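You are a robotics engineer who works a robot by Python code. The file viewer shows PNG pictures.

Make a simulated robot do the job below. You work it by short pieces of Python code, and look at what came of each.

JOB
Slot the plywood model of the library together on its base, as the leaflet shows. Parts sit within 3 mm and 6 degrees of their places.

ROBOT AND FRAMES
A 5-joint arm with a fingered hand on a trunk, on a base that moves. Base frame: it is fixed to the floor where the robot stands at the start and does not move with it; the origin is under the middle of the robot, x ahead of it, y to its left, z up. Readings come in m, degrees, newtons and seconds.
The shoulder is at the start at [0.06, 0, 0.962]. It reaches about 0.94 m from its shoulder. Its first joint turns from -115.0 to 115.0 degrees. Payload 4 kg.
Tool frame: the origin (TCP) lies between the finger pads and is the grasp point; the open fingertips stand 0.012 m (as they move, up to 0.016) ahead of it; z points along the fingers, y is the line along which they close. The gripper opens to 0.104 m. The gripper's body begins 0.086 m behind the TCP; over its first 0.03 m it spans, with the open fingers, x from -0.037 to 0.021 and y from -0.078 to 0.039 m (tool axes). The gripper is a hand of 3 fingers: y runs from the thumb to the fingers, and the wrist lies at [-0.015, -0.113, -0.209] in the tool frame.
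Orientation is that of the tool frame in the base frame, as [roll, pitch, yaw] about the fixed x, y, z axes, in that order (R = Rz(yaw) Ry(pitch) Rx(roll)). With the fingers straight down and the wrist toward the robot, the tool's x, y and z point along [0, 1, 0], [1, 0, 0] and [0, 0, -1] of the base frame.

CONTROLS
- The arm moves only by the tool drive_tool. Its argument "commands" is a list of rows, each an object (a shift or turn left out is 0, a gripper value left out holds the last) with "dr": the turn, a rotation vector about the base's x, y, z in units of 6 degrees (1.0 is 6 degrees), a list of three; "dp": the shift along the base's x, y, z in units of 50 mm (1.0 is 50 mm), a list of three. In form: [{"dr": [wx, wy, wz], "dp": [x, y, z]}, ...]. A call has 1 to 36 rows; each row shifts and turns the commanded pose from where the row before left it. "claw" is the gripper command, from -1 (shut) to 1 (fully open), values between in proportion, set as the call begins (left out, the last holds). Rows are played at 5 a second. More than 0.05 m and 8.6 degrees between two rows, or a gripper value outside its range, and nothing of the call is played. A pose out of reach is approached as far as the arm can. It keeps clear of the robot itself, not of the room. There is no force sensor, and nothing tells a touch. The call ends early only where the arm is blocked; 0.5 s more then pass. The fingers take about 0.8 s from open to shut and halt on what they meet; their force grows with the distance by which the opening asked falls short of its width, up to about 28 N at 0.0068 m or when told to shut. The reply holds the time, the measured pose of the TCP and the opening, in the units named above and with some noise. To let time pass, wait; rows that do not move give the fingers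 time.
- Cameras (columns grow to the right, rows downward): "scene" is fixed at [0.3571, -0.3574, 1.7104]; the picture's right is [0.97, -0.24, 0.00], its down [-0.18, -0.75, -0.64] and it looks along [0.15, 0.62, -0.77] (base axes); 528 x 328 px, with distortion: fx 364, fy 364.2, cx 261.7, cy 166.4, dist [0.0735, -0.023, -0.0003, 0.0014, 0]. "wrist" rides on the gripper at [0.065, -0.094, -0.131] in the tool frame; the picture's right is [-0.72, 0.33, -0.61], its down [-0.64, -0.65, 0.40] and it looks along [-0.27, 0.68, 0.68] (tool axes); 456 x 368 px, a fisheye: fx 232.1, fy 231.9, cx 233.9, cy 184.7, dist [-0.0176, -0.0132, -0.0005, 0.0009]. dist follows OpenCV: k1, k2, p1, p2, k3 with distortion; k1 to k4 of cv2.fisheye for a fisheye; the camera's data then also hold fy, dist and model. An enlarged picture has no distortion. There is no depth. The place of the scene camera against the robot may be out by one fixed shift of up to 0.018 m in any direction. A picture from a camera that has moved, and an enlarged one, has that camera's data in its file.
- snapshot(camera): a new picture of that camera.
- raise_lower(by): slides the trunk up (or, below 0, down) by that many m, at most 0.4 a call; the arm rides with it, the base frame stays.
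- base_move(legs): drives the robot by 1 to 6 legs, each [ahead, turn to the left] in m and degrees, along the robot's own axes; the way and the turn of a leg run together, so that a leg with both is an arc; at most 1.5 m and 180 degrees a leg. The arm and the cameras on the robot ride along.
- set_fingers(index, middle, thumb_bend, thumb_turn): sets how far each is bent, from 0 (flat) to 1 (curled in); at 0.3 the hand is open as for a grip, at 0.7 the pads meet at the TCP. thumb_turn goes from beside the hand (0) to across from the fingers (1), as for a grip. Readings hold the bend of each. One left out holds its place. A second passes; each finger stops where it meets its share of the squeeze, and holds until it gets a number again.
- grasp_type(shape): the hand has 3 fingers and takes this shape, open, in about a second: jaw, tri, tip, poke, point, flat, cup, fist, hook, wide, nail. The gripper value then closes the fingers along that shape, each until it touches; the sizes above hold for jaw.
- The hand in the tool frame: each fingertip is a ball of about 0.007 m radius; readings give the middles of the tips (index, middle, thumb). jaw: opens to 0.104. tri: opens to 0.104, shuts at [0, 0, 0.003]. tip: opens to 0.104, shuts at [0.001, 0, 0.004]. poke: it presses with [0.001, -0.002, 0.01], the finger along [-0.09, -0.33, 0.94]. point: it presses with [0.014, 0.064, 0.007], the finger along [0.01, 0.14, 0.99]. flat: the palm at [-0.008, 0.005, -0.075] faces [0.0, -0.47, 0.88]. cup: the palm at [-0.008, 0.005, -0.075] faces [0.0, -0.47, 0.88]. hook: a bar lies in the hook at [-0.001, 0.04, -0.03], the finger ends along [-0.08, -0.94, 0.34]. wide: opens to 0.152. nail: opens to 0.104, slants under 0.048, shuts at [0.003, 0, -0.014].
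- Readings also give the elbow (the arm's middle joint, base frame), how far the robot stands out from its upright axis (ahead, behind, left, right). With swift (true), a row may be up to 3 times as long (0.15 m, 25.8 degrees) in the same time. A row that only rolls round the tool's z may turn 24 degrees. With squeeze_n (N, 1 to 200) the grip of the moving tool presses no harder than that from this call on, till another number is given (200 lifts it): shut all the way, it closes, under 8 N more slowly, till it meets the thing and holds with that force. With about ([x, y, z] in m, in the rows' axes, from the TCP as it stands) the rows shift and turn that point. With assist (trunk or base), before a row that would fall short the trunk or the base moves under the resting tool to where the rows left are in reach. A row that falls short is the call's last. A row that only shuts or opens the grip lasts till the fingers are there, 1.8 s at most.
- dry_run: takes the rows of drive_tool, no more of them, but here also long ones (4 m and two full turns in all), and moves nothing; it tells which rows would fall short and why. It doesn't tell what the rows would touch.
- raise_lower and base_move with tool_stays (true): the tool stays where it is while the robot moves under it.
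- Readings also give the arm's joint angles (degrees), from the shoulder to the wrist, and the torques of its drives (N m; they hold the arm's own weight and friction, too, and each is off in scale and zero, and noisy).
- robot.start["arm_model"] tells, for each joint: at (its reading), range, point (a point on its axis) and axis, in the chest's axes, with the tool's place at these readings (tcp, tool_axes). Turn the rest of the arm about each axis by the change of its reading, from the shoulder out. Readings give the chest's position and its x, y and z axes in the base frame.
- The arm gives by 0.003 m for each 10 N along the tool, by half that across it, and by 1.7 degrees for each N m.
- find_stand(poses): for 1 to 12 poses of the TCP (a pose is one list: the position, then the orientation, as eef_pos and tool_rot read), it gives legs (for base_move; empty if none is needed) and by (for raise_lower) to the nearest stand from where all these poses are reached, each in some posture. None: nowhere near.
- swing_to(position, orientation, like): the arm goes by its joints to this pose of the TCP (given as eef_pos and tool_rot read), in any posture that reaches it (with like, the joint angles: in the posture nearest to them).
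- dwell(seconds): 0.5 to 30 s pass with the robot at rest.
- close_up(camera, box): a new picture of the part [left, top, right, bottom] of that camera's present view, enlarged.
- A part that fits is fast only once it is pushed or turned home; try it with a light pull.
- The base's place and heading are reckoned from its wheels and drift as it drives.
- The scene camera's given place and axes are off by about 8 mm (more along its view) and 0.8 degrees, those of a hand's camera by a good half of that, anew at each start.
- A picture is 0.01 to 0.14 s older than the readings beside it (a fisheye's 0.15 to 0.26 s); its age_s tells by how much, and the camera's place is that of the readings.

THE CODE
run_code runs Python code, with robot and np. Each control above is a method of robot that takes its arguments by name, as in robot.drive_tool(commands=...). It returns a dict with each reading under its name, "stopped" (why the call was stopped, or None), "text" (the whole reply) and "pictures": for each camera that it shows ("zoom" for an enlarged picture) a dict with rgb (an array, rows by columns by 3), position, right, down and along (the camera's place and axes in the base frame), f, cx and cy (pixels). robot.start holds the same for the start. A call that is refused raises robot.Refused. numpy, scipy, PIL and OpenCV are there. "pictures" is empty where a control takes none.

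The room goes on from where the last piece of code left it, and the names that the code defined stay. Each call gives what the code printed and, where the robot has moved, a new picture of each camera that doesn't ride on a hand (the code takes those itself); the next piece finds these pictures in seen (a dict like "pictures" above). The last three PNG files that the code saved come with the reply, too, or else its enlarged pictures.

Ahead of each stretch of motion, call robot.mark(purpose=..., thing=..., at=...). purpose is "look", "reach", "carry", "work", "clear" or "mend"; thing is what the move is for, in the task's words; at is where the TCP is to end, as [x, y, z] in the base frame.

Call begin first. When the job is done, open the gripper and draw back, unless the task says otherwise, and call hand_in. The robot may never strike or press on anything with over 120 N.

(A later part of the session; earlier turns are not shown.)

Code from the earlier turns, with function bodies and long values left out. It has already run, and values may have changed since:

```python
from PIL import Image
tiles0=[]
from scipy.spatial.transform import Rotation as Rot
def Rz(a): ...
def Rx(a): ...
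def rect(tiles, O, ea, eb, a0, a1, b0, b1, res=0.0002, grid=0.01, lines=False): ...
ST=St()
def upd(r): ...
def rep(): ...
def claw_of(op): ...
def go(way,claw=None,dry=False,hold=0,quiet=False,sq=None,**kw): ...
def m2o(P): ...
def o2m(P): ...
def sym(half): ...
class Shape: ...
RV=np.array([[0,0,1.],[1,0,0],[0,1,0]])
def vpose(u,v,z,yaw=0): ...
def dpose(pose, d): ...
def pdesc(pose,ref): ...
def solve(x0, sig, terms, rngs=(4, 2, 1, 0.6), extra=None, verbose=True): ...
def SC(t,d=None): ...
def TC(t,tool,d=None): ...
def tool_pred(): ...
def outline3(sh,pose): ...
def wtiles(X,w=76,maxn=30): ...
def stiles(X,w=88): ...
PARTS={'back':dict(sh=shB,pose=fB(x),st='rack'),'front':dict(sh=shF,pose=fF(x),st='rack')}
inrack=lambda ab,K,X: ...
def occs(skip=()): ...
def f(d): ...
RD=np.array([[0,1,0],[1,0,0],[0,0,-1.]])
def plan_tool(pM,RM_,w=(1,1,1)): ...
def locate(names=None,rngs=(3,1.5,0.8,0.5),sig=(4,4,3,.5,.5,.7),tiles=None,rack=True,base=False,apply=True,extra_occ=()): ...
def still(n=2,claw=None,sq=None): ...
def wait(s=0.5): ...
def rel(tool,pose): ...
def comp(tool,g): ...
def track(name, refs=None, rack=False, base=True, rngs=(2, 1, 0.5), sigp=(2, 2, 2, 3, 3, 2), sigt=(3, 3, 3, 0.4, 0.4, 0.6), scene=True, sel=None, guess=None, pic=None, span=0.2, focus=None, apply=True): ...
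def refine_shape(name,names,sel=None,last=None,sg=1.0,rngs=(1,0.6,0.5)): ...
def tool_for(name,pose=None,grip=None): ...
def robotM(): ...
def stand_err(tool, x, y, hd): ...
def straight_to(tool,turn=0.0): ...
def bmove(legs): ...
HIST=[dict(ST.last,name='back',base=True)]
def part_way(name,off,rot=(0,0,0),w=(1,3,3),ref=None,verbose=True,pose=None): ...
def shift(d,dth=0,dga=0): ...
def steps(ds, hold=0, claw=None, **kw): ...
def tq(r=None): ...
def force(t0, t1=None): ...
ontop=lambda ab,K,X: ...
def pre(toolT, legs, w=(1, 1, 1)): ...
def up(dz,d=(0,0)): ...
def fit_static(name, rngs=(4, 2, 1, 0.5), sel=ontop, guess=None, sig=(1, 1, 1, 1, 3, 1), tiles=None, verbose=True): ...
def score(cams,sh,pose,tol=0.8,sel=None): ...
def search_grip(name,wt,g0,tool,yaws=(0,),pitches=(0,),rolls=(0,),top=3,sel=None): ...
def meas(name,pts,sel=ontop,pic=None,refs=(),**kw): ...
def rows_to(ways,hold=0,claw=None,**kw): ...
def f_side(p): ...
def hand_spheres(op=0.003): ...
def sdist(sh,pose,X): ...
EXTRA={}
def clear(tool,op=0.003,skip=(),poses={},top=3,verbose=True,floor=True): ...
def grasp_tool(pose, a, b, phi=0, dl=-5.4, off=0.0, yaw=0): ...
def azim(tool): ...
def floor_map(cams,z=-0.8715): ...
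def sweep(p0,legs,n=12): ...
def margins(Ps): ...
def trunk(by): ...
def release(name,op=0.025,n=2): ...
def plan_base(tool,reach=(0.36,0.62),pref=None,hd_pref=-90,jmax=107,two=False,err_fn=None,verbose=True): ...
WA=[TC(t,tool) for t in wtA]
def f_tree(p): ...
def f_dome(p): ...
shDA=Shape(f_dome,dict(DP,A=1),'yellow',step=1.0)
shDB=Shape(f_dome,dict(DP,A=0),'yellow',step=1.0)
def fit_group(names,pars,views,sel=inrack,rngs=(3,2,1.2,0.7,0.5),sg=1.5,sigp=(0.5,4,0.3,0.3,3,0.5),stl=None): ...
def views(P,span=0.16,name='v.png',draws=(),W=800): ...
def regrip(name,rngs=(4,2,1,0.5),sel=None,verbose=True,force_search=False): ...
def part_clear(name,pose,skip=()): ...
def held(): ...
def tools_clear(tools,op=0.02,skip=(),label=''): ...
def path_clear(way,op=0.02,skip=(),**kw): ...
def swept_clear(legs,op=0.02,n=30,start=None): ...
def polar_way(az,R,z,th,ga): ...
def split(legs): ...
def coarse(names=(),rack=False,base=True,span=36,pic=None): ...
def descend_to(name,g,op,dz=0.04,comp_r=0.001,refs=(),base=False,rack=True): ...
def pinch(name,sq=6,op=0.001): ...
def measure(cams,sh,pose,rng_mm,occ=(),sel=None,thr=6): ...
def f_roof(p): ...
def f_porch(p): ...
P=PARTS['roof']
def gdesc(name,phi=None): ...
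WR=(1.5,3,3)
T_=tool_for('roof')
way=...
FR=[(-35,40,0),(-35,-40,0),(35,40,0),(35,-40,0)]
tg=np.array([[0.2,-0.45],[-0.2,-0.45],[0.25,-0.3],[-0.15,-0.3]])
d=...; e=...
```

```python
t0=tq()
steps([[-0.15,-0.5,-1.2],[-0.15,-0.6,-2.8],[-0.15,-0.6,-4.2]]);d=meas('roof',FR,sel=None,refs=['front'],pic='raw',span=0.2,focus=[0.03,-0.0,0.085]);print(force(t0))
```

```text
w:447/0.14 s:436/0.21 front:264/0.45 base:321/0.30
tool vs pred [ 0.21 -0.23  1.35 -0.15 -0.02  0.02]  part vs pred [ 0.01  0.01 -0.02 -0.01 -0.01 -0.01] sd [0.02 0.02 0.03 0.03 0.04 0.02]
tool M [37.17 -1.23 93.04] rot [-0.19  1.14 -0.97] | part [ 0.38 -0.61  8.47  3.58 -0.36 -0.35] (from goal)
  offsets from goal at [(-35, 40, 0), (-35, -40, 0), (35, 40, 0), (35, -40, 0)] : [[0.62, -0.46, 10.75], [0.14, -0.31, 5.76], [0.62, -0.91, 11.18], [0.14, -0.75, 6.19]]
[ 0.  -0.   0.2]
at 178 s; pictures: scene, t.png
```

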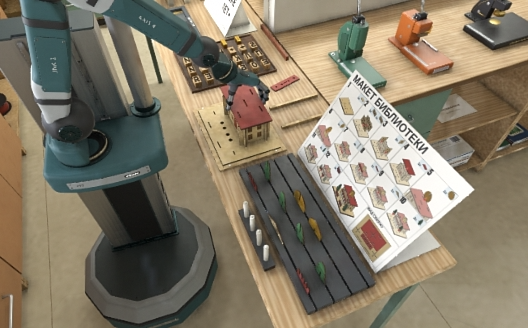

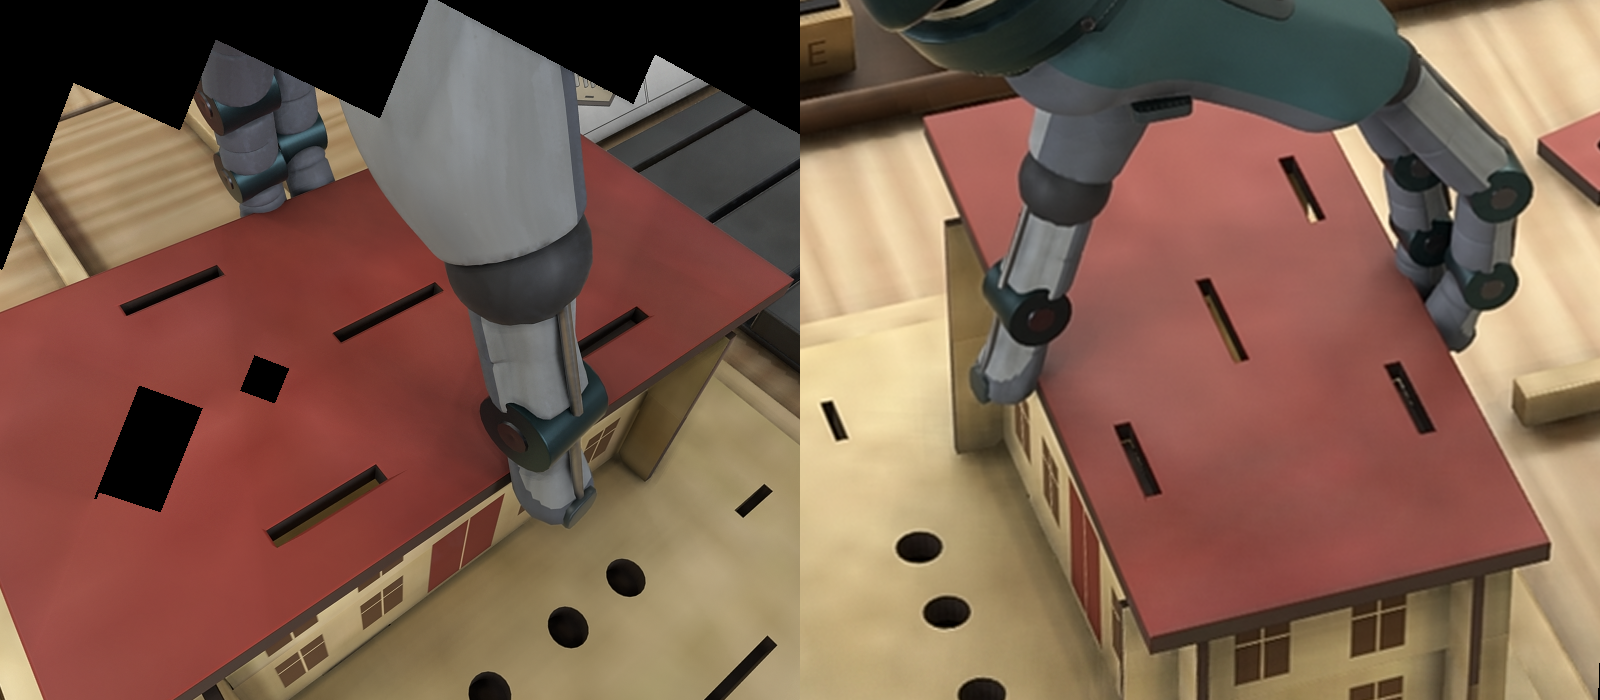

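```python
steps([[-0.3,0.2,-1.5],[-0.35,0.3,-3.5],[-0.35,0.3,-6],[-0.35,0.3,-8.6]]);PARTS['roof']['grip']=rel(tool_pred(),PARTS['roof']['goal'])
d=meas('roof',FR,sel=None,refs=['front'],rngs=(5,3,1.5,0.7,0.4),pic='raw',span=0.2,focus=[0.03,-0.0,0.085]);print(force(t0))
```

```text
w:383/0.08 s:397/0.23 front:192/0.66 base:304/0.19
tool vs pred [ 0.11  0.12 -0.96 -0.1   0.23  0.01]  part vs pred [-0.21 -0.7   0.54  0.24 -0.09  0.62] sd [0.02 0.02 0.03 0.03 0.04 0.02]
tool M [36.93 -0.81 83.48] rot [-0.29  1.37 -0.93] | part [-0.11 -0.6  -0.41  0.13  0.14  0.63] (from goal)
  offsets from goal at [(-35, 40, 0), (-35, -40, 0), (35, 40, 0), (35, -40, 0)] : [[-0.54, -0.98, -0.24], [0.33, -0.98, -0.42], [-0.55, -0.22, -0.4], [0.33, -0.21, -0.59]]
[-0.3 -1.1  2.1]
at 180 s; pictures: scene, t.png
```

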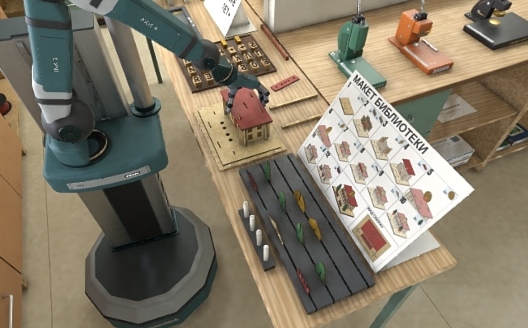

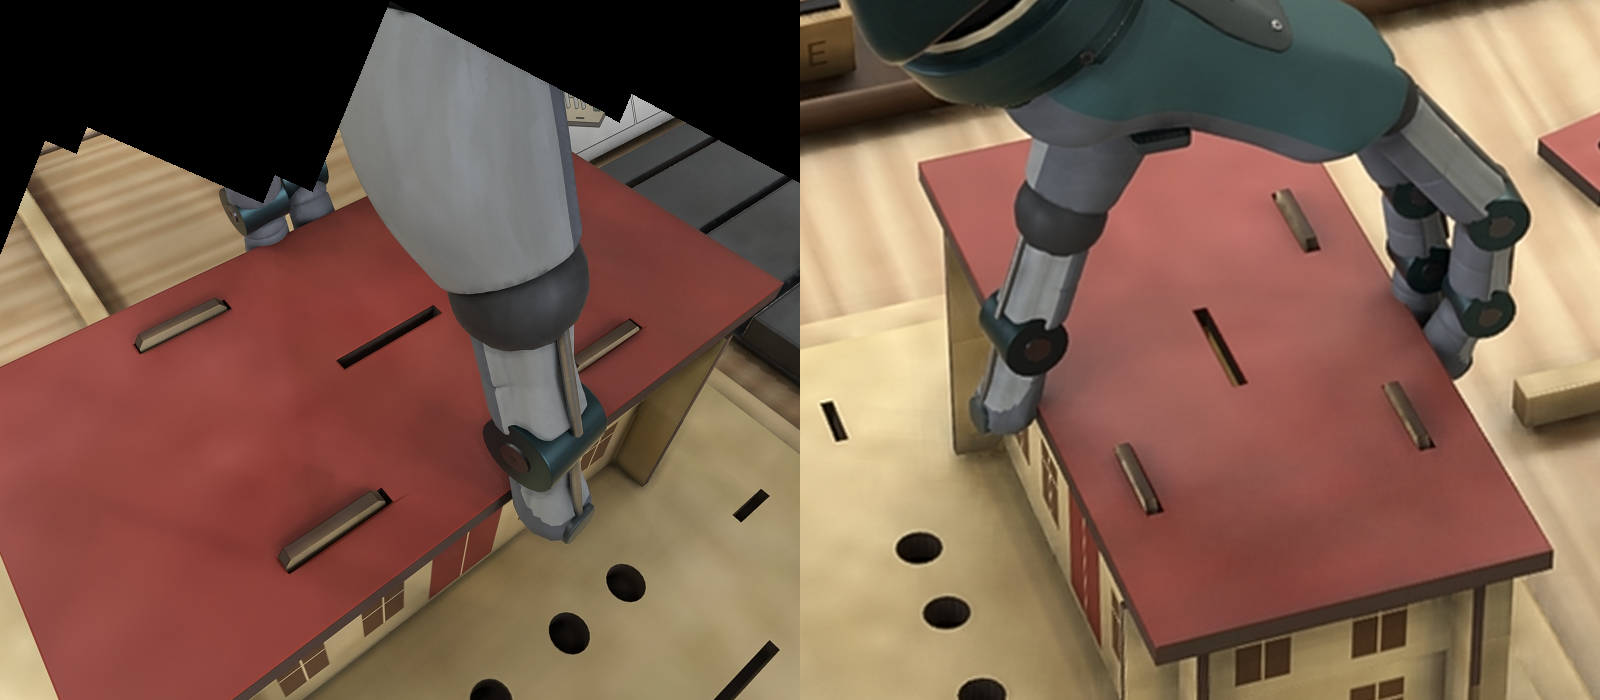

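```python
robot.mark(purpose='clear',thing='roof',at=[float(a) for a in up(60)[0]]);still(2,claw=0.58);PARTS['roof']['st']='placed'
go([up(65)],v=0.03,quiet=True);upd(robot.grasp_type(shape='jaw'));print(ST.r['opening'])
track('roof',refs=['front'],sel=None);HIST.append(dict(ST.last,name='roof'))
for n in('front','sideR'):fit_static(n,rngs=(2,1,0.5))
T0=[SC(t) for t in tiles0]
Image.fromarray(np.vstack([rect(T0,[-0.0362,0,0],[0,-1,0],[0,0,1],0.19,0.59,-0.005,0.05,res=0.00025),rect(WA,[-0.0362,0,0],[0,-1,0],[0,0,1],0.19,0.59,-0.005,0.05,res=0.00025),rect(T0,[-0.09,0,0],[0,-1,0],[0,0,1],0.19,0.59,-0.02,0.11,res=0.00025)])).save('a.png')
for a,b,phi,dl in((6,33,0,-3),(-8,33,0,-3),(-16,30,0,-3),(-8,33,10,-3),(-8,36,0,0),(-16,33,0,0),(16,33,0,0),(6,36,0,0),(-8,33,15,-3)):
    print(a,b,phi,dl,end='');clear(grasp_tool(PARTS['domeA']['pose'],a,b,phi,dl),0.016,skip=['domeA'],top=2)
```

```text
0.0964
w:427/0.18 s:502/0.13 front:74/0.82 base:304/0.14
tool vs pred [ 0.62 -0.57 -1.66 -0.09 -0.08 -0.05]  part vs pred [ 0.21  0.2  -0.37 -0.14 -0.   -0.09] sd [0.04 0.06 0.08 0.04 0.06 0.02]
tool M [ 37.55  -1.38 146.82] rot [-0.38  1.29 -0.98] | part [ 0.1  -0.4  -0.78 -0.    0.14  0.54] (from goal)
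front:208/0.10
front from goal [-0.14 -0.52  0.14 -0.08  0.14 -0.07] sd [0.23 0.73 0.72 0.37 0.15 0.05]
sideR:195/0.09
sideR from goal [-0.12 -0.16 -0.12  0.32 -0.14 -0.34] sd [0.27 0.63 0.68 0.34 0.17 0.24]
6 33 0 -3  clearance [(2.5, 'treeB1', 'thumb1'), (14.8, 'floor', 'index0')]
-8 33 0 -3  clearance [(6.0, 'treeB1', 'thumb1'), (14.8, 'floor', 'index0')]
-16 30 0 -3  clearance [(10.6, 'treeB1', 'thumb1'), (11.9, 'floor', 'index0')]
-8 33 10 -3  clearance [(10.1, 'treeB1', 'thumb1'), (13.0, 'floor', 'middle0')]
-8 36 0 0  clearance [(9.3, 'treeB1', 'thumb1'), (17.2, 'floor', 'index0')]
-16 33 0 0  clearance [(13.4, 'treeB1', 'thumb1'), (14.2, 'floor', 'index0')]
16 33 0 0  clearance [(5.2, 'treeB1', 'thumb1'), (14.2, 'floor', 'index0')]
6 36 0 0  clearance [(6.4, 'treeB1', 'thumb1'), (17.2, 'floor', 'index0')]
-8 33 15 -3  clearance [(11.5, 'treeB1', 'thumb1'), (12.1, 'floor', 'middle0')]
at 191 s; pictures: scene, a.png
```

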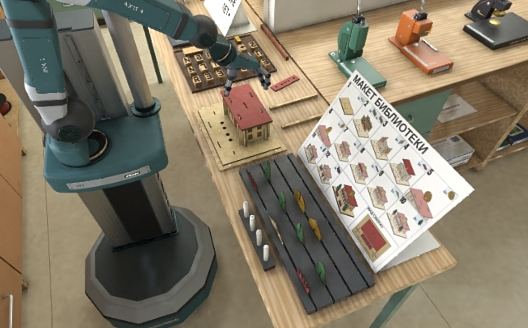

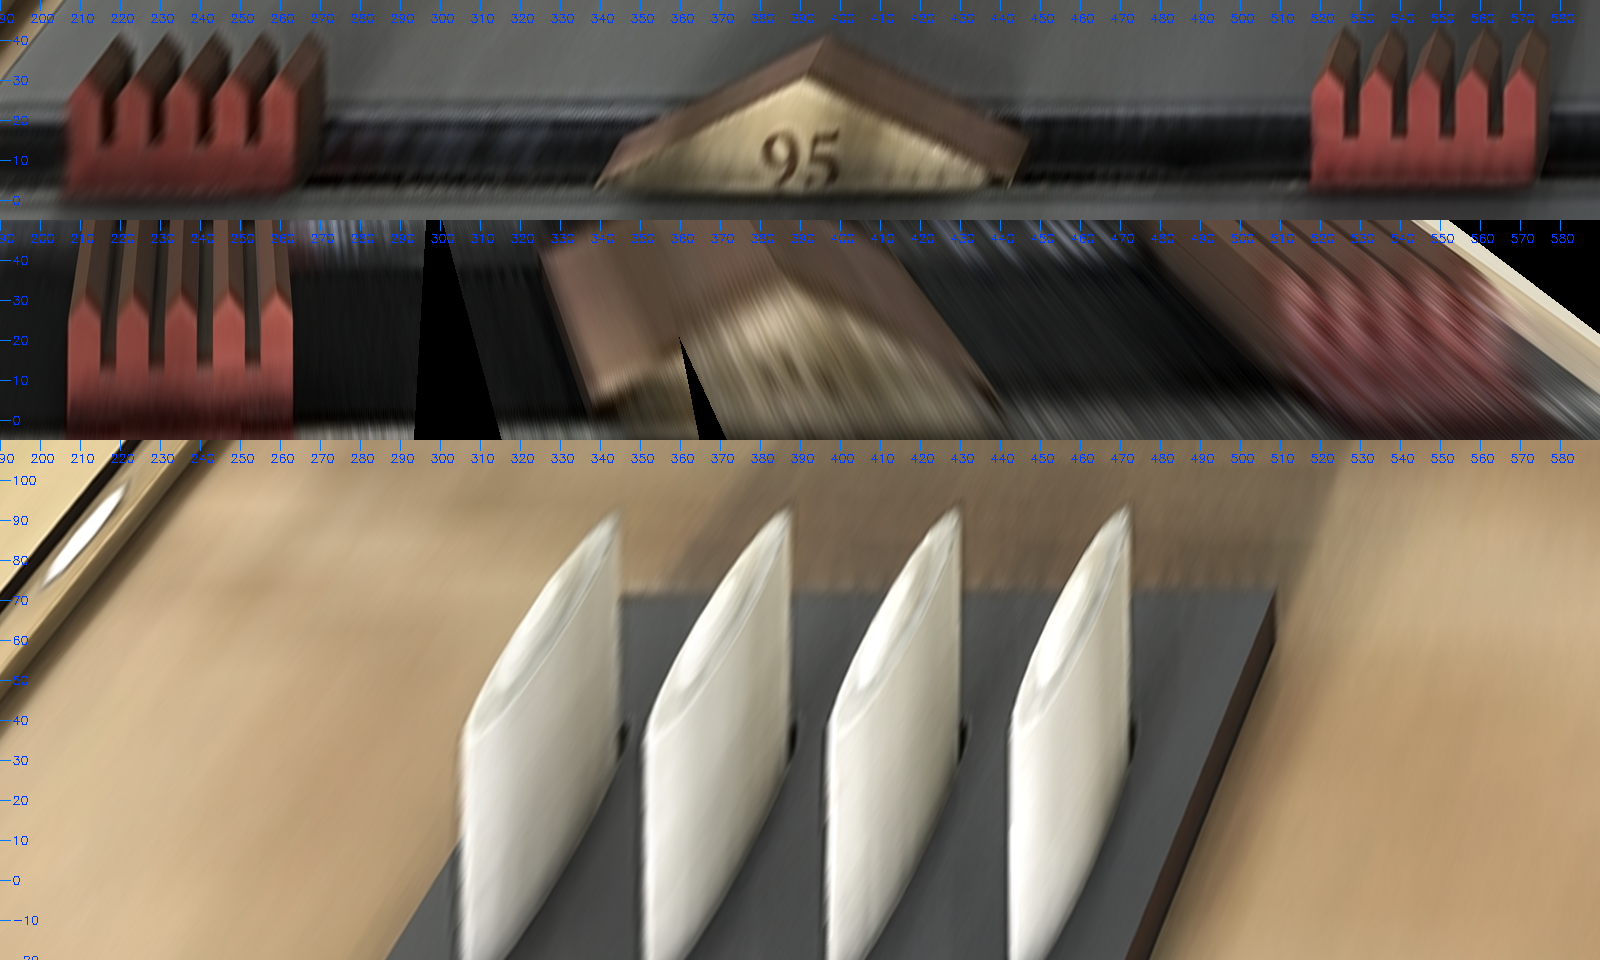

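```python
def f_fence(p):
    W=p['W']/2;pw=p['pw']/2;pp=(p['W']-p['pw'])/4
    half=[(p['tw']-p['c2'],-p['bt']),(p['tw'],-p['bt']+p['c2']),(p['tw'],0),(W,0)]
    for k in(2,1):half+=[(k*pp+pw,p['hs']),(k*pp,p['H']),(k*pp-pw,p['hs']),(k*pp-pw,p['hg']),((k-1)*pp+pw,p['hg'])]
    half+=[(pw,p['hs']),(0,p['H'])]
    return sym(half),[],[]
shFe=Shape(f_fence,dict(W=56,pw=8,H=32,hs=27,hg=15,tw=15,c2=1.75,bt=8),'red',step=1.0)
def f_ped(p): return sym([(p['tw']-p['c2'],-p['bt']),(p['tw'],-p['bt']+p['c2']),(p['tw'],0),(p['W']/2,0),(p['W']/2,p['he']),(0,p['H'])]),[],[]
shPe=Shape(f_ped,dict(W=104,he=4,H=33,tw=8,c2=1.75,bt=5.7),'wood',step=1.0)
PARTS['fence1']=dict(sh=shFe,pose=vpose(-34.7,-235,0),st='rack');PARTS['fence2']=dict(sh=shFe,pose=vpose(-34.7,-545.5,0),st='rack');PARTS['ped']=dict(sh=shPe,pose=vpose(-34.7,-390,-2.3),st='rack')
for i,v in enumerate((-325,-370,-415,-460)):EXTRA['col%d'%i]=(np.array([-90,v,0])/1000,np.array([-90,v,66])/1000,0.006)
PARTS['domeA']['phi']=0
gD=grasp_tool(PARTS['domeA']['pose'],-13,31,0,-3);clear(gD,0.016,skip=['domeA'])
legs=straight_to(gD);hov=(gD[0],np.r_[gD[1][:2],0.118]);w_=pre(hov,legs)
robot.mark(purpose='reach',thing='dome half with the tab',at=[float(a) for a in m2o(gD[1])])
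if min(path_clear([w_],0.1),swept_clear(legs,0.016,start=w_))>12:
    go([w_],claw=claw_of(0.017),nmin=3,quiet=True);bmove(legs)
    tool=coarse(['domeA','domeB','treeB1','treeA1','treeA2'],rack=True,base=False,span=24)
    track('domeA',refs=['domeB','treeB1','treeA1','treeA2'],rack=True,base=False,sel=inrack,pic=True,span=0.2,focus=[0.03,-0.345,0.03],sigp=(.5,1,.5,.3,2,.5))
```

```text
clearance [(8.8, 'treeB1', 'thumb1'), (12.9, 'floor', 'index0'), (31.5, 'domeB', 'middle0')]
from [ -0.424   0.055 -95.763] leg 0.3705 0.0 to [ -0.461  -0.313 -95.763] err,reach,J1 [  0.      0.408 -95.761]
   arm path hand clearance (21.4, [94.0, 11.0, 118.0]) part None largest u 94
   drive hand clearance (19.0, [88.0, -51.0, 118.0]) part None largest u 93
base planned [ -0.4615  -0.3133 -95.7631] reckoned [ -0.4589  -0.3002 -96.0268]
t 195.8 p [0.5759 0.119  0.9917] dp(mm) [ 2.52  1.89 -2.7 ] dR [-0.06 -0.08  0.27] open 0.0186 J [-95.9, 13.0, 116.3, 12.9, -0.1] tq [-0.08, -14.47, -7.54, -0.66, -0.09] chest [0.0533, 0.1002, 1.0715]
coarse shift [-1.5 -1.5  0. ] peak 7903 next 1470
domeA:159/0.13 domeB:118/0.27 treeB1:198/0.15 treeA1:258/0.20 treeA2:246/0.18 rack:823/0.82
tool moved vs prediction [ 0.88 -0.78 -0.2   0.01  0.11  0.06] sd [0.03 0.04 0.04 0.02 0.02 0.01] 
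 tool in M [  58.68 -349.59  117.8 ] rot [-0.08 -0.79 -0.17]
w:159/0.14 s:158/0.16 domeB:118/0.28 treeB1:198/0.15 treeA1:256/0.15 treeA2:250/0.17 rack:784/0.92
tool vs pred [ 0.06  0.02 -0.1  -0.03  0.05 -0.  ]  part vs pred [-0.1   0.1  -0.07  0.25  0.03  0.1 ] sd [0.09 0.06 0.09 0.11 0.13 0.07]
tool M [  58.75 -349.56  117.7 ] rot [-0.11 -0.74 -0.17] | part [  55.71 -345.     -1.5     0.16    2.13    0.14]
at 196 s; pictures: scene, t.png
```

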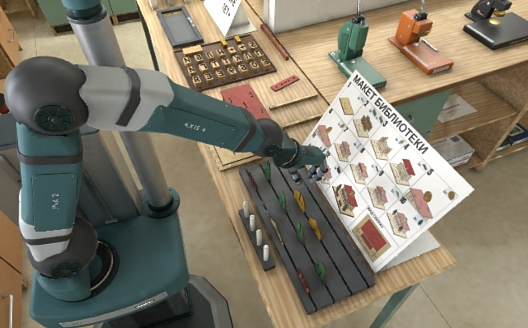

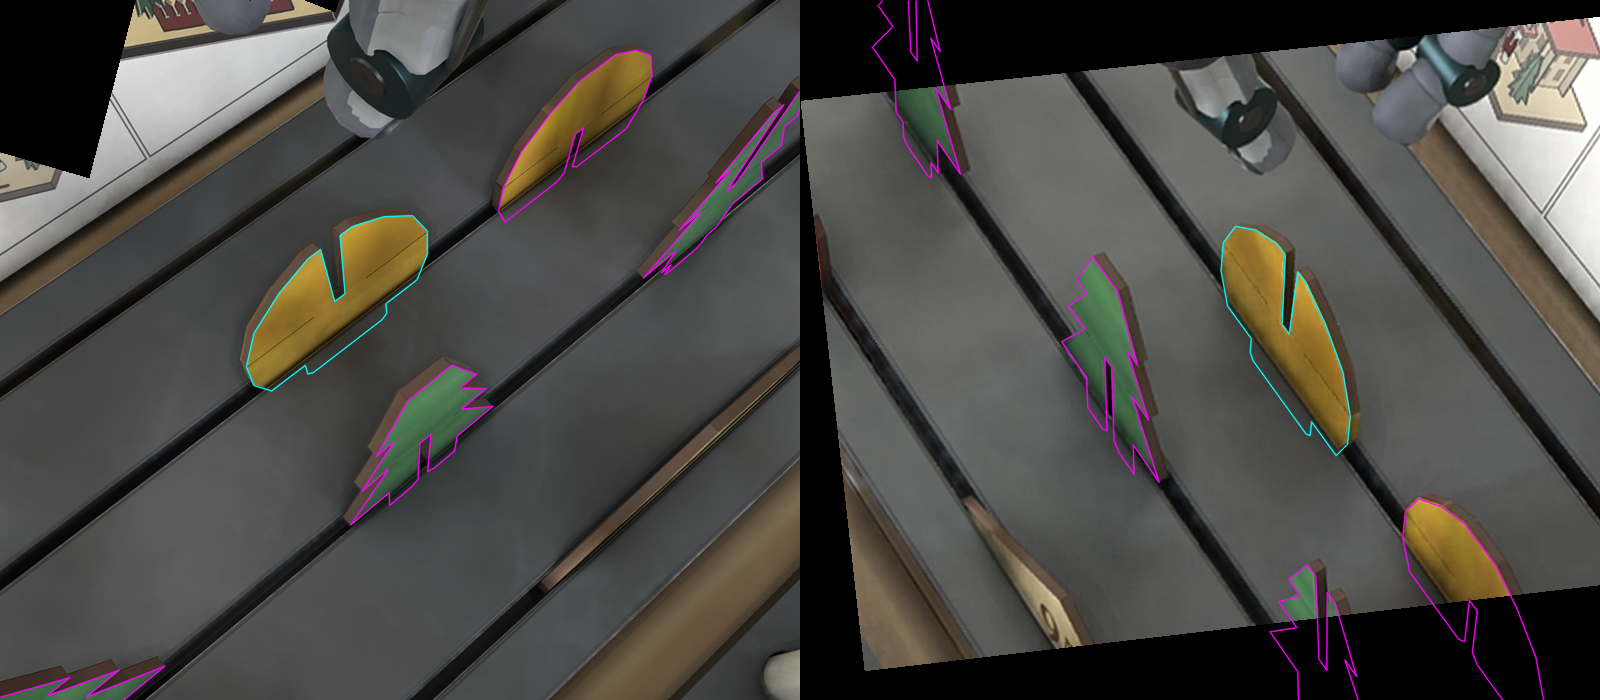

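```python
def descend_to(name,g,op,dz=0.04,refs=(),base=False,rack=True,w=(1,2,3),tol=0.8,skip=()):
    w2_,e=plan_tool(g[1],g[0],w);print('left over',e.round(2))
    way=[(w2_[0]+[0,0,dz],w2_[1],w2_[2]),w2_]
    if path_clear(way,op,skip=[name]+list(skip),blend=0.01)<1.5:raise RuntimeError('too close')
    go(way,v=0.022,blend=0.01,quiet=True);wait()
    tool=locate([name]+list(refs),base=base,rack=rack);d=(tool[1]-g[1])*1000;print('off',d.round(2))
    if abs(d[0])>tol or np.abs(d[1:]).max()>2:
        if np.abs(d).max()>6:raise RuntimeError('far off')
        steps([-d],hold=1)
    return d
gD=grasp_tool(PARTS['domeA']['pose'],-13,31,0,-3,off=0.3)
d=descend_to('domeA',gD,0.018,refs=['domeB','treeB1','treeA1','treeA2'])
pinch('domeA')
PARTS['domeA']['goal']=comp(PARTS['roof']['pose'],(RV,np.array([0,0,0.003])))
robot.mark(purpose='carry',thing='dome half with the tab',at=[float(a) for a in m2o(tool_for('domeA')[1])])
go([shift([0.5,0,20]),shift([0,0,118])],v=0.03,blend=0.01,quiet=True);wait();PARTS['domeA']['score']=0.5;regrip('domeA')
R_,t_=PARTS['domeA']['pose']
Image.fromarray(rect([TC(t,ST.last['tool']) for t in ST.last['wt']],t_-R_[:,2]*0.0015,-R_[:,0],R_[:,1],-0.04,0.04,-0.012,0.056,res=0.0001,grid=0.005)).save('b.png')
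```

```text
left over [-1.1   0.01 -0.09]
   arm path hand clearance (8.1, [57.0, -358.0, 29.0]) part None largest u 59
domeA:127/0.24 domeB:100/0.14 treeB1:203/0.27 treeA1:267/0.23 treeA2:263/0.29 rack:568/1.15
tool moved vs prediction [ 0.49  0.59  0.35  0.17 -0.15 -0.19] sd [0.01 0.01 0.02 0.01 0.02 0.01] 
 tool in M [  57.68 -357.49   29.78] rot [-0.77 -1.01 -0.13]
off [0.49 0.59 0.35]
pinched 0.0 [0.7, 0.7, 0.69, 1.0] [[0.0055, 0.0064, 0.0035], [-0.011, 0.0053, 0.0042], [-0.0001, -0.0074, 0.0033]]
score 0.64 grip: rot about pinch,side,along [-0.59  4.04 -4.28] TCP in part [-12.6   31.19  -0.49] 0.0001 [0.7, 0.7, 0.7, 1.0] [[0.0063, 0.006, 0.0042], [-0.0095, 0.005, 0.0036], [-0.0001, -0.0074, 0.0033]]
at 202 s; pictures: scene, g.png, b.png
```

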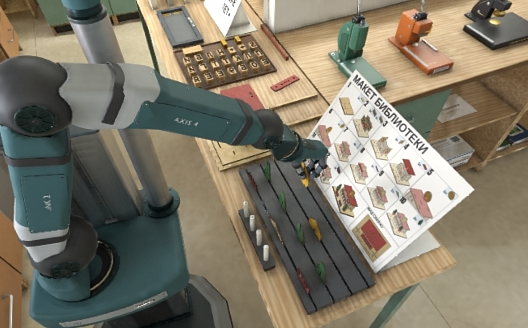

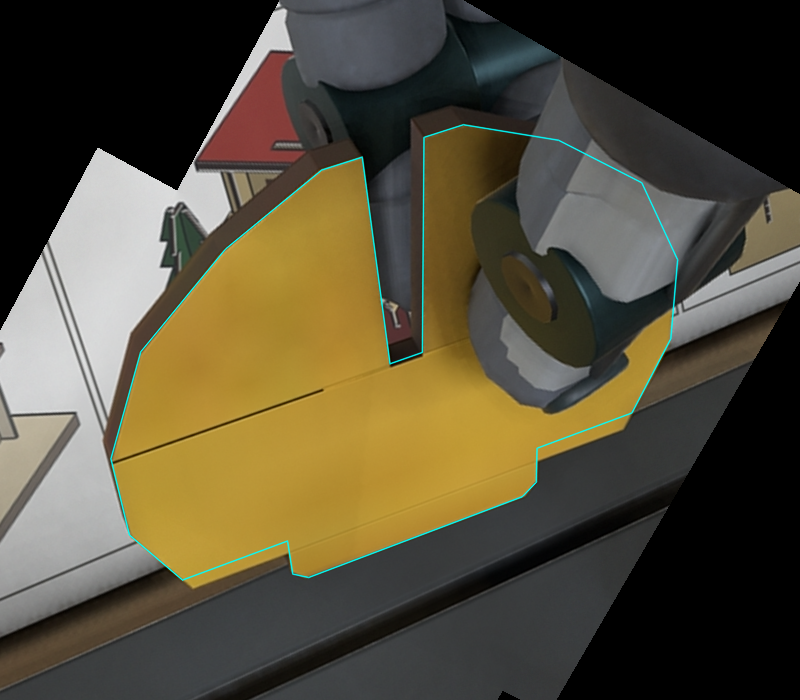

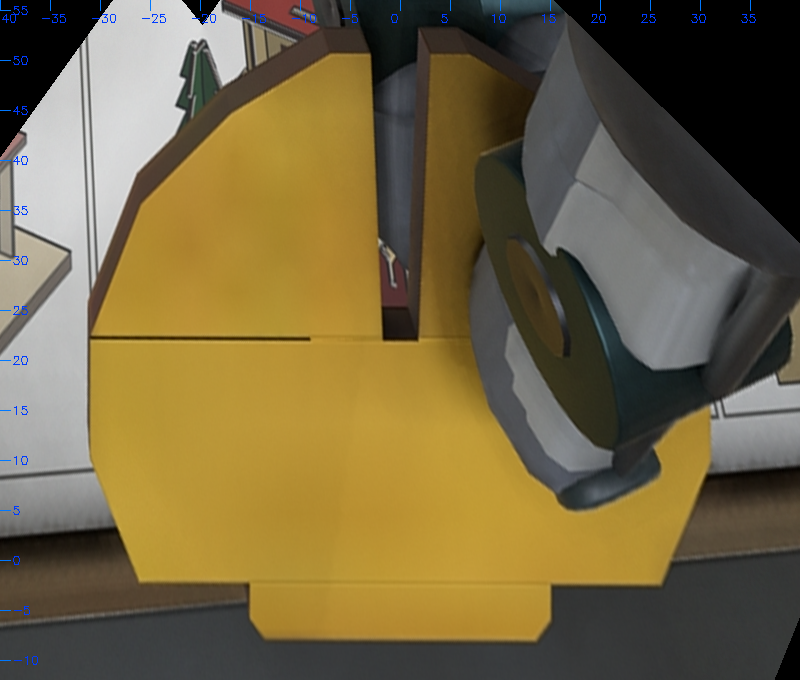

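```python
P=PARTS['domeA']
for k in('b1','b2','b3','b4','b5','sz'):shDA.par[k]+=2.3
shDA.par.update(a0=26.2,bt=5.8);shDA.build();P['pose']=(R_,t_-R_[:,1]*0.0023);ST.last['pose']=P['pose'];ST.last['st']=stiles(outline3(shDA,P['pose']))
ST.last['st']=[]
pose=refine_shape('domeA',['a0','a1','b1','b2','a2','a3','b3','a4','b4','a5','b5','sz','sm','bt','c2'],sg=0.4)
P['pose']=pose;P['grip']=rel(ST.last['tool'],pose);P['ref']=(0,-5.8,0)
shDB.par.update({k:v for k,v in shDA.par.items() if k!='A'});shDB.build()
PARTS['domeB']['pose']=dpose(PARTS['domeB']['pose'],[0,0,-2.3,0,0,0])
T_=tool_for('domeA');legs=straight_to(T_)
hov=tool_for('domeA',dpose(P['goal'],[0,0,30,0,0,0]));w_=pre(hov,legs);print(o2m(w_[0]),tool_pred()[1])
if min(path_clear([w_],0.003),swept_clear(legs,0.003,start=w_))>12:
    go([w_],quiet=True);bmove(legs)
    tool=coarse(['roof'],base=True,span=24)
    regrip('domeA');T_=tool_for('domeA');print(stand_err(T_,*robotM()))
    track('domeA',refs=['roof'],pic=True,span=0.16,focus=[0.035,0,0.11])
```

```text
w:202/0.06
[ 0.01  0.05 -0.02 -0.07 -0.31 -0.24] {'a0': 26.06, 'a1': 31.02, 'b1': 12.62, 'b2': 24.98, 'a2': 30.93, 'a3': 25.83, 'b3': 38.19, 'a4': 16.66, 'b4': 47.44, 'a5': 6.91, 'b5': 53.29, 'sz': 24.49, 'sm': 2.95, 'bt': 5.68, 'c2': 1.75} [0.11 0.12 0.22 0.26 0.13 0.16 0.24 0.27 0.26 0.17 0.24 0.17 0.03 0.09 0.17]
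from [ -0.459  -0.3   -96.155] leg -0.2873 0.0 to [ -0.428  -0.015 -96.155] err,reach,J1 [   0.       0.347 -101.734]
[ 0.0042 -0.2988  0.1487] [ 0.0577 -0.3575  0.1478]
   arm path hand clearance (72.3, [27.0, -324.0, 148.0]) part (44.5, 'treeB1', [20.0, -316.0, 148.0]) largest u 55
   drive hand clearance (52.5, [26.0, -99.0, 149.0]) part (22.8, 'roof', [24.0, -118.0, 149.0]) largest u 35
base planned [ -0.4282  -0.0148 -96.1546] reckoned [ -0.426   -0.0112 -96.5386]
t 205.5 p [0.511  0.4489 1.022 ] dp(mm) [ 1.6   0.74 -3.07] dR [-0.12 -0.09  0.2 ] open 0.0001 J [-101.9, 1.4, 126.1, 11.9, 0.5] tq [-0.14, -11.33, -7.61, -0.67, -0.09] chest [0.0496, 0.3915, 1.0719]
coarse shift [-4.5  0.   0. ] peak 9374 next 4567
roof:403/0.24 base:790/0.11
tool moved vs prediction [ 0.01  1.22  0.05 -0.2   0.16  0.54] sd [0.03 0.04 0.03 0.02 0.01 0.01] 
 tool in M [ 32.74 -11.3  148.77] rot [ 0.49 -3.41  5.24]
score 0.70 grip: rot about pinch,side,along [-0.62  4.17 -5.26] TCP in part [-12.87  33.27  -0.27] 0.0001 [0.7, 0.7, 0.69, 1.0] [[0.0063, 0.006, 0.0042], [-0.0095, 0.005, 0.0036], [0.0015, -0.0079, 0.0031]]
(np.float64(1.3207528045339672), np.float64(0.3471878830217641), np.float64(-101.10871663230256))
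w:205/0.13 s:157/0.41 roof:401/0.15 base:304/0.14
tool vs pred [ 0.09 -0.05 -0.14  0.03  0.03  0.01]  part vs pred [ 0.28 -0.08 -0.33  0.11  0.14 -0.  ] sd [0.06 0.02 0.07 0.06 0.05 0.06]
tool M [ 32.83 -11.35 148.63] rot [ 0.52 -3.38  5.25] | part [-2.27  1.83 29.82 -0.03  0.79 -0.56] (from goal)
at 205 s; pictures: scene, g.png, t.png
```

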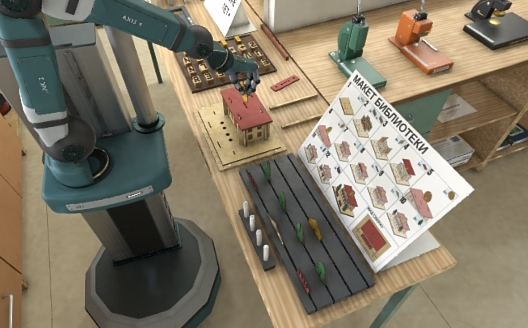

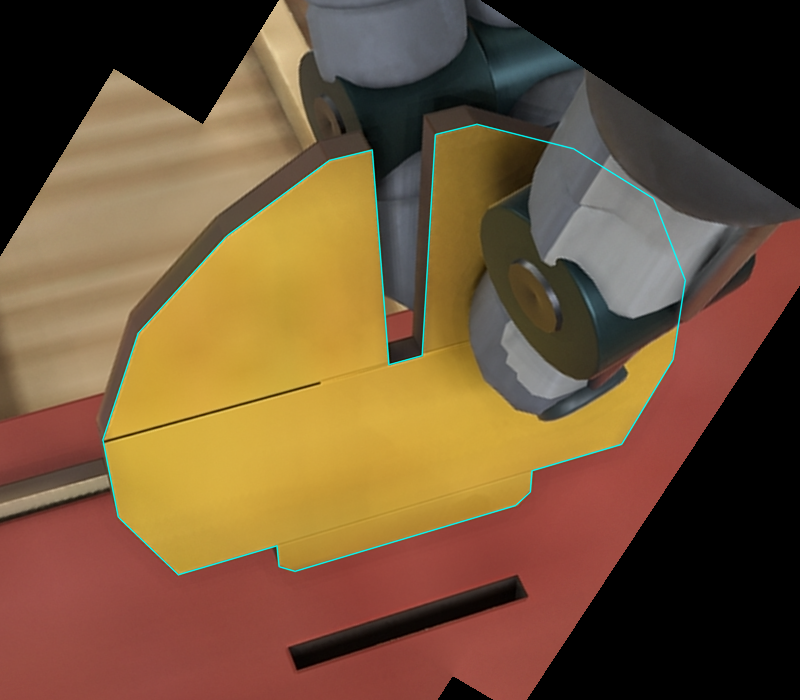

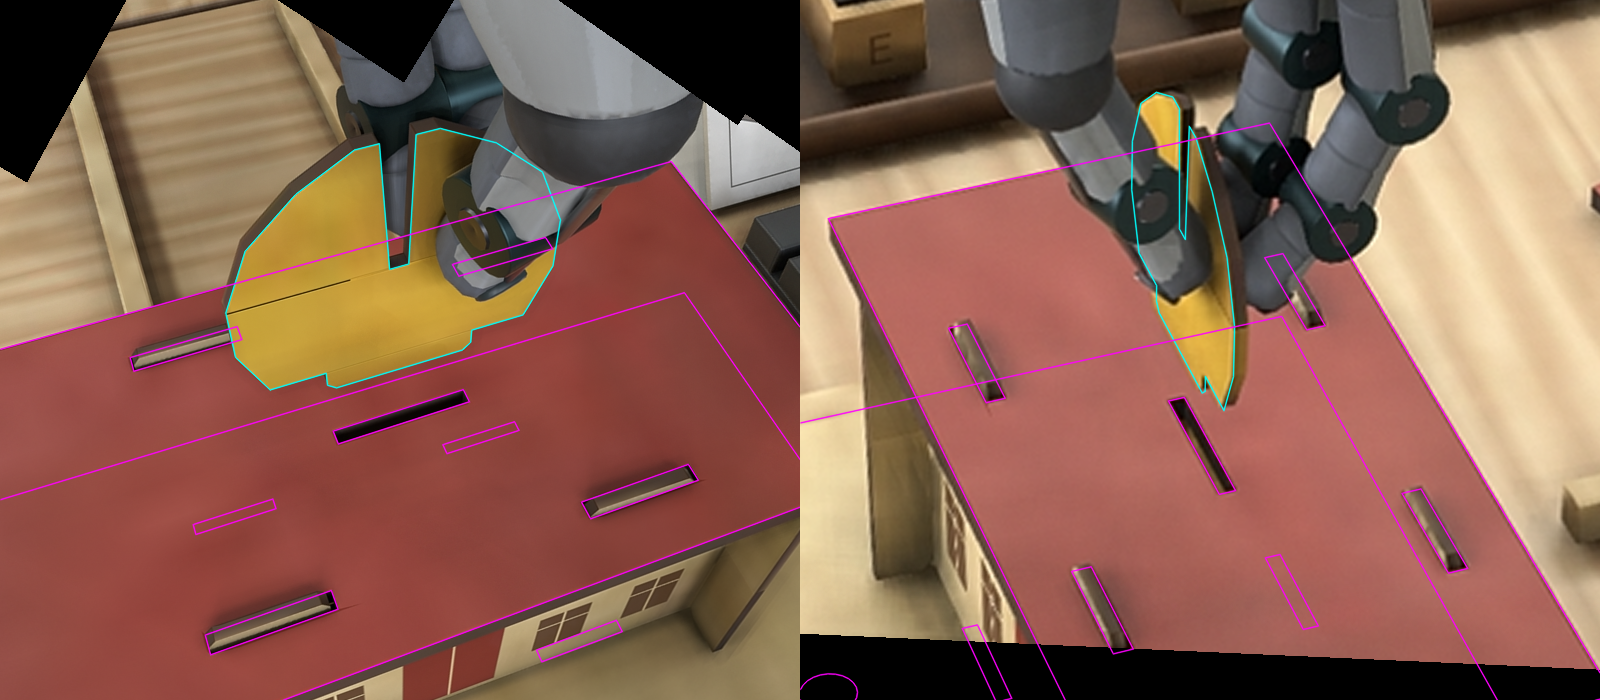

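```python
def insert(name,pts,depth,refs=(),w=(1,3,3),tol=0.3,tola=1.1,maxit=7,top=None,start=True,pic_span=0.12,enter=1.0,h0=1.6,yaw_tol=0.3,base=True):
    # pts: the tab's two lower corners (part mm); depth: travel from first entry to home
    P=PARTS[name];Rg=P['goal'][0];n_=Rg[:,2];a_=Rg[:,0];ztop=P['goal'][1][2] if top is None else top
    sel=lambda ab,K,X:X[:,2]>ztop+0.0012
    if start:
        go([part_way(name,[0,0,depth+14],w=w,verbose=False),part_way(name,[0,0,depth+h0],w=w)],v=0.015,quiet=True);wait();regrip(name)
    first=start
    for it in range(maxit):
        if not first:wait()
        first=False
        track(name,refs=list(refs),sel=sel,rngs=(2.5,1.3,0.7,0.4),pic='raw',span=pic_span,focus=P['goal'][1]+[0,0,0.012],base=base)
        X=np.array(pts)/1000;d=(X@P['pose'][0].T+P['pose'][1]-(X@Rg.T+P['goal'][1]))*1000
        en=d@n_;ea=(d@a_).mean();hs=d[:,2]-depth;lo=hs.argmin();wgt=np.array([.5,.5]) if np.ptp(hs)<0.4 else np.where(np.arange(2)==lo,0.7,0.3);e=en@wgt;h_=hs.min()
        print('>> it %d across %s along %.2f height %s'%(it,en.round(2),ea,hs.round(2)))
        if hs.max()<-enter*0.5 and h_<-enter:return True
        if h_<-0.5 and abs(e)<0.45:steps([-0.5*e*n_-0.5*ea*a_+[0,0,-1.5]]);continue
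        if abs(e)<tol and abs(ea)<tola and np.ptp(en)<2*yaw_tol+0.1 and h_>0.15:
            c=-0.6*e*n_-0.8*ea*a_;steps([c+[0,0,-h_*0.7],c+[0,0,-hs.max()-1.8]])
        elif np.ptp(en)>2*yaw_tol and h_>0.15:
            rows_to([part_way(name,[0,0,depth+1.2],w=w)])
        else:
            steps([-e*n_*0.85-ea*a_*0.85+[0,0,0.9-h_]] if h_>0.15 else [[0,0,1.5],-e*n_*0.85-ea*a_*0.85+[0,0,1.5]])
    return False
def push_home(name,extra=0.8,ref=None):
    P=PARTS[name];g=rel(tool_pred(),P['pose']);tp=tool_pred()[1];tcp_in=-g[0].T@g[1]
    d=(P['goal'][1]+P['goal'][0]@tcp_in-tp)*1000;d[2]-=extra;n=max(2,int(np.ceil(abs(d[2])/2.5)));print('push',d.round(2))
    steps([d*(i+1)/n for i in range(n)],hold=1)
FD=[(13,-5.7,0),(-13,-5.7,0)]
ok=insert('domeA',FD,5.7,refs=['roof'])
print(ok)
```

```text
plan: off [0, 0, 7.300000000000001] orientation left over [-0.53 -0.01 -0.05] th,ga 138.72 -0.22
score 0.71 grip: rot about pinch,side,along [-0.64  4.29 -5.37] TCP in part [-12.87  33.19  -0.18] 0.0001 [0.7, 0.7, 0.69, 1.0] [[0.0063, 0.006, 0.0042], [-0.0095, 0.005, 0.0036], [0.0015, -0.0079, 0.0031]]
w:205/0.14 s:158/0.45 roof:385/0.16 base:304/0.14
tool vs pred [-0.13 -0.52 -0.05  0.02  0.05 -0.1 ]  part vs pred [ 0.48 -0.09 -0.6   0.12  0.21 -0.11] sd [0.06 0.02 0.07 0.06 0.05 0.07]
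tool M [ 34.62 -13.36 126.17] rot [ 0.02 -4.1   5.68] | part [-0.08 -0.49  7.05 -0.52  0.23 -0.36] (from goal)
>> it 0 across [-0.04 -0.2 ] along -0.54 height [1.24 1.47]
w:173/0.24 s:128/0.32 roof:365/0.12 base:304/0.13
tool vs pred [-0.37  0.84 -0.25  0.07 -0.01  0.01]  part vs pred [ 0.08 -0.06 -0.08 -0.13 -0.39 -0.23] sd [0.06 0.02 0.08 0.07 0.07 0.07]
tool M [ 34.32 -12.08 122.65] rot [ 0.09 -4.12  5.74] | part [-0.03  0.69  3.44 -0.58 -0.18 -0.53] (from goal)
>> it 1 across [ 0.11 -0.13] along 0.63 height [-2.39 -2.13]
True
at 209 s; pictures: scene, g.png, t.png
```

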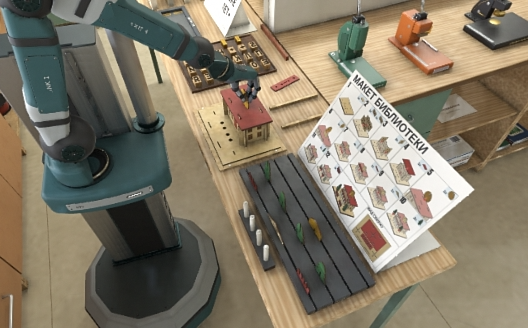

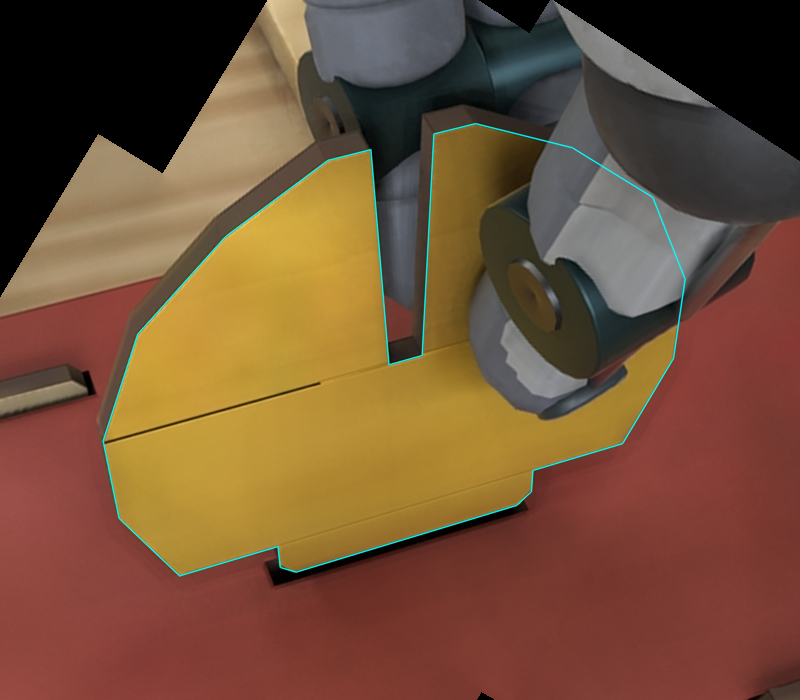

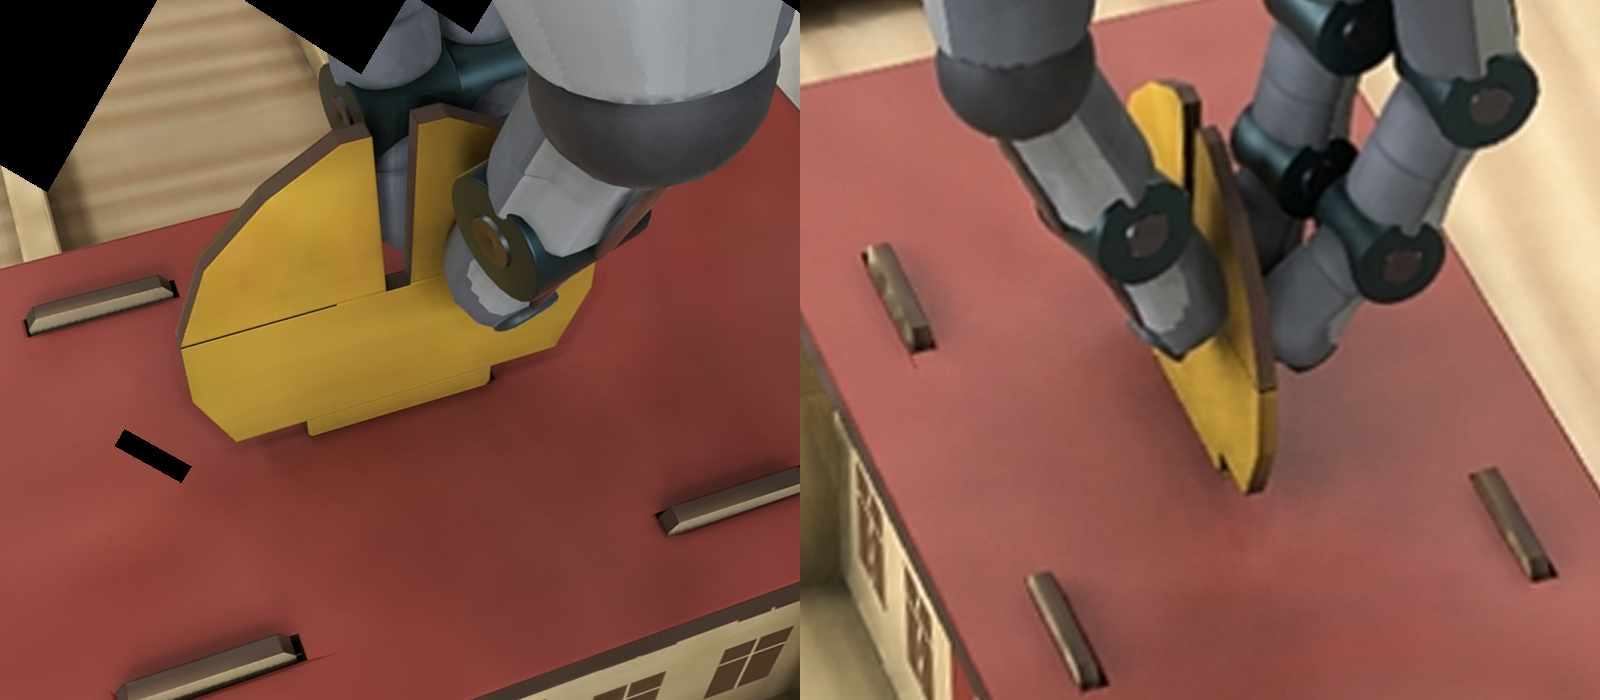

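```python
push_home('domeA');release('dome half with the tab',0.018);PARTS['domeA']['st']='placed';PARTS['domeA']['pose']=PARTS['domeA']['goal']
go([up(60)],v=0.03,quiet=True);wait()
onroof=lambda ab,K,X:X[:,2]>0.0865
def settle(name,refs,sel,leans=(0,-5,5),pic=True,span=0.14,base=True,axis=None):
    # pose of a released part: try several leans
    P=PARTS[name];tool=locate(list(refs),rack=False,base=base);wt=wtiles(outline3(P['sh'],P['goal']));stl=stiles(outline3(P['sh'],P['goal']));res=[]
    for le in leans:
        g=(P['goal'][0]@Rx(le),P['goal'][1]);pp=lambda x:dpose(g,x);oc=occs([name])
        T=[dict(tiles=wt,cam=lambda x,t:TC(t,tool),sh=P['sh'],pose=pp,sel=sel,occ=oc,thr=4),dict(tiles=stl,cam=lambda x,t:SC(t),sh=P['sh'],pose=pp,sel=sel,occ=oc,thr=4)]
        x,_=solve(np.zeros(6),[1,1,1,2,2,2],T,rngs=(2.5,1.3,0.7,0.4),verbose=False)
        res.append((score([TC(t,tool) for t in wt],P['sh'],pp(x),0.3,sel)+score([SC(t) for t in stl],P['sh'],pp(x),0.3,sel),pp(x)))
    P['pose']=max(res,key=lambda a:a[0])[1];print(name,'scores',[round(r[0]) for r in res],'from goal',pdesc(P['pose'],P['goal']))
    if pic:views(P['goal'][1]+P['goal'][0]@np.r_[P['sh'].ab.mean(0),0]/1000,span,draws=[name])
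settle('domeA',['roof'],onroof)
PARTS['domeB']['goal']=comp(PARTS['roof']['pose'],(Rz(-90)@RV,np.array([0,0,0.003])))
fit_static('domeB',sel=inrack,sig=(0.3,1,1,.2,1,.3),rngs=(2,1,0.5),tiles=tiles0);print(pdesc(PARTS['domeB']['pose'],vpose(0,0,0)))
for phi in(30,34,38):
  for a,b in((-19,34),(-20,35),(-18,36)):
    print(phi,a,b);clear(grasp_tool(PARTS['domeB']['pose'],a,b,phi,-4.5),0.016,skip=['domeB'],top=3);clear(grasp_tool(PARTS['domeB']['goal'],a,b,phi,-4.5),0.012,skip=['domeB'],poses={'domeA':PARTS['domeA']['goal']},top=2)
```

```text
push [ 0.25 -1.03 -4.37]
roof:437/0.48 base:851/0.25
tool moved vs prediction [ 0.64 -0.48 -0.33  0.26  0.01  0.14] sd [0.04 0.07 0.05 0.02 0.01 0.01] 
 tool in M [ 35.2  -13.6  177.95] rot [ 0.35 -4.12  5.74]
domeA scores [327, 327, 327] from goal [ 0.35  0.08 -0.35  0.17 -0.57  0.28]
domeB:118/0.10
domeB moved [ 0.13 -0.1   0.53  0.01 -0.5  -0.03] sd [0.24 0.32 0.64 0.2  0.25 0.15]
[  55.69 -435.15   -8.84    0.04   -0.36    0.14]
30 -19 34
  clearance [(4.2, 'floor', 'middle0'), (8.7, 'treeA2', 'thumb1'), (28.7, 'treeB2', 'palmB1')]
  clearance [(3.3, 'domeA', 'index0'), (18.8, 'roof', 'middle0')]
30 -20 35
  clearance [(5.2, 'floor', 'middle0'), (9.6, 'treeA2', 'thumb1'), (29.4, 'treeB2', 'palmB1')]
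  clearance [(4.3, 'domeA', 'index0'), (19.8, 'roof', 'middle0')]
30 -18 36
  clearance [(6.2, 'floor', 'middle0'), (8.2, 'treeA2', 'thumb1'), (30.8, 'treeB2', 'palmB1')]
  clearance [(2.3, 'domeA', 'index0'), (20.8, 'roof', 'middle0')]
34 -19 34
  clearance [(3.7, 'floor', 'middle0'), (9.6, 'treeA2', 'thumb1'), (22.5, 'treeB2', 'palmB1')]
  clearance [(3.3, 'domeA', 'index0'), (18.2, 'roof', 'middle0')]
34 -20 35
  clearance [(4.7, 'floor', 'middle0'), (10.4, 'treeA2', 'thumb1'), (23.3, 'treeB2', 'palmB1')]
  clearance [(4.3, 'domeA', 'index0'), (19.2, 'roof', 'middle0')]
34 -18 36
  clearance [(5.7, 'floor', 'middle0'), (9.5, 'treeA2', 'thumb1'), (24.5, 'treeB2', 'palmB1')]
  clearance [(2.3, 'domeA', 'index0'), (20.2, 'roof', 'middle0')]
38 -19 34
  clearance [(3.2, 'floor', 'middle0'), (10.0, 'treeA2', 'thumb1'), (16.5, 'treeB2', 'palmB1')]
  clearance [(3.4, 'domeA', 'index0'), (17.7, 'roof', 'middle0')]
38 -20 35
  clearance [(4.2, 'floor', 'middle0'), (10.7, 'treeA2', 'thumb0'), (17.5, 'treeB2', 'palmB1')]
  clearance [(4.4, 'domeA', 'index0'), (18.7, 'roof', 'middle0')]
38 -18 36
  clearance [(5.2, 'floor', 'middle0'), (10.1, 'treeA2', 'thumb1'), (18.5, 'treeB2', 'palmB1')]
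  clearance [(2.4, 'domeA', 'index0'), (19.7, 'roof', 'middle0')]
at 212 s; pictures: scene, v.png
```

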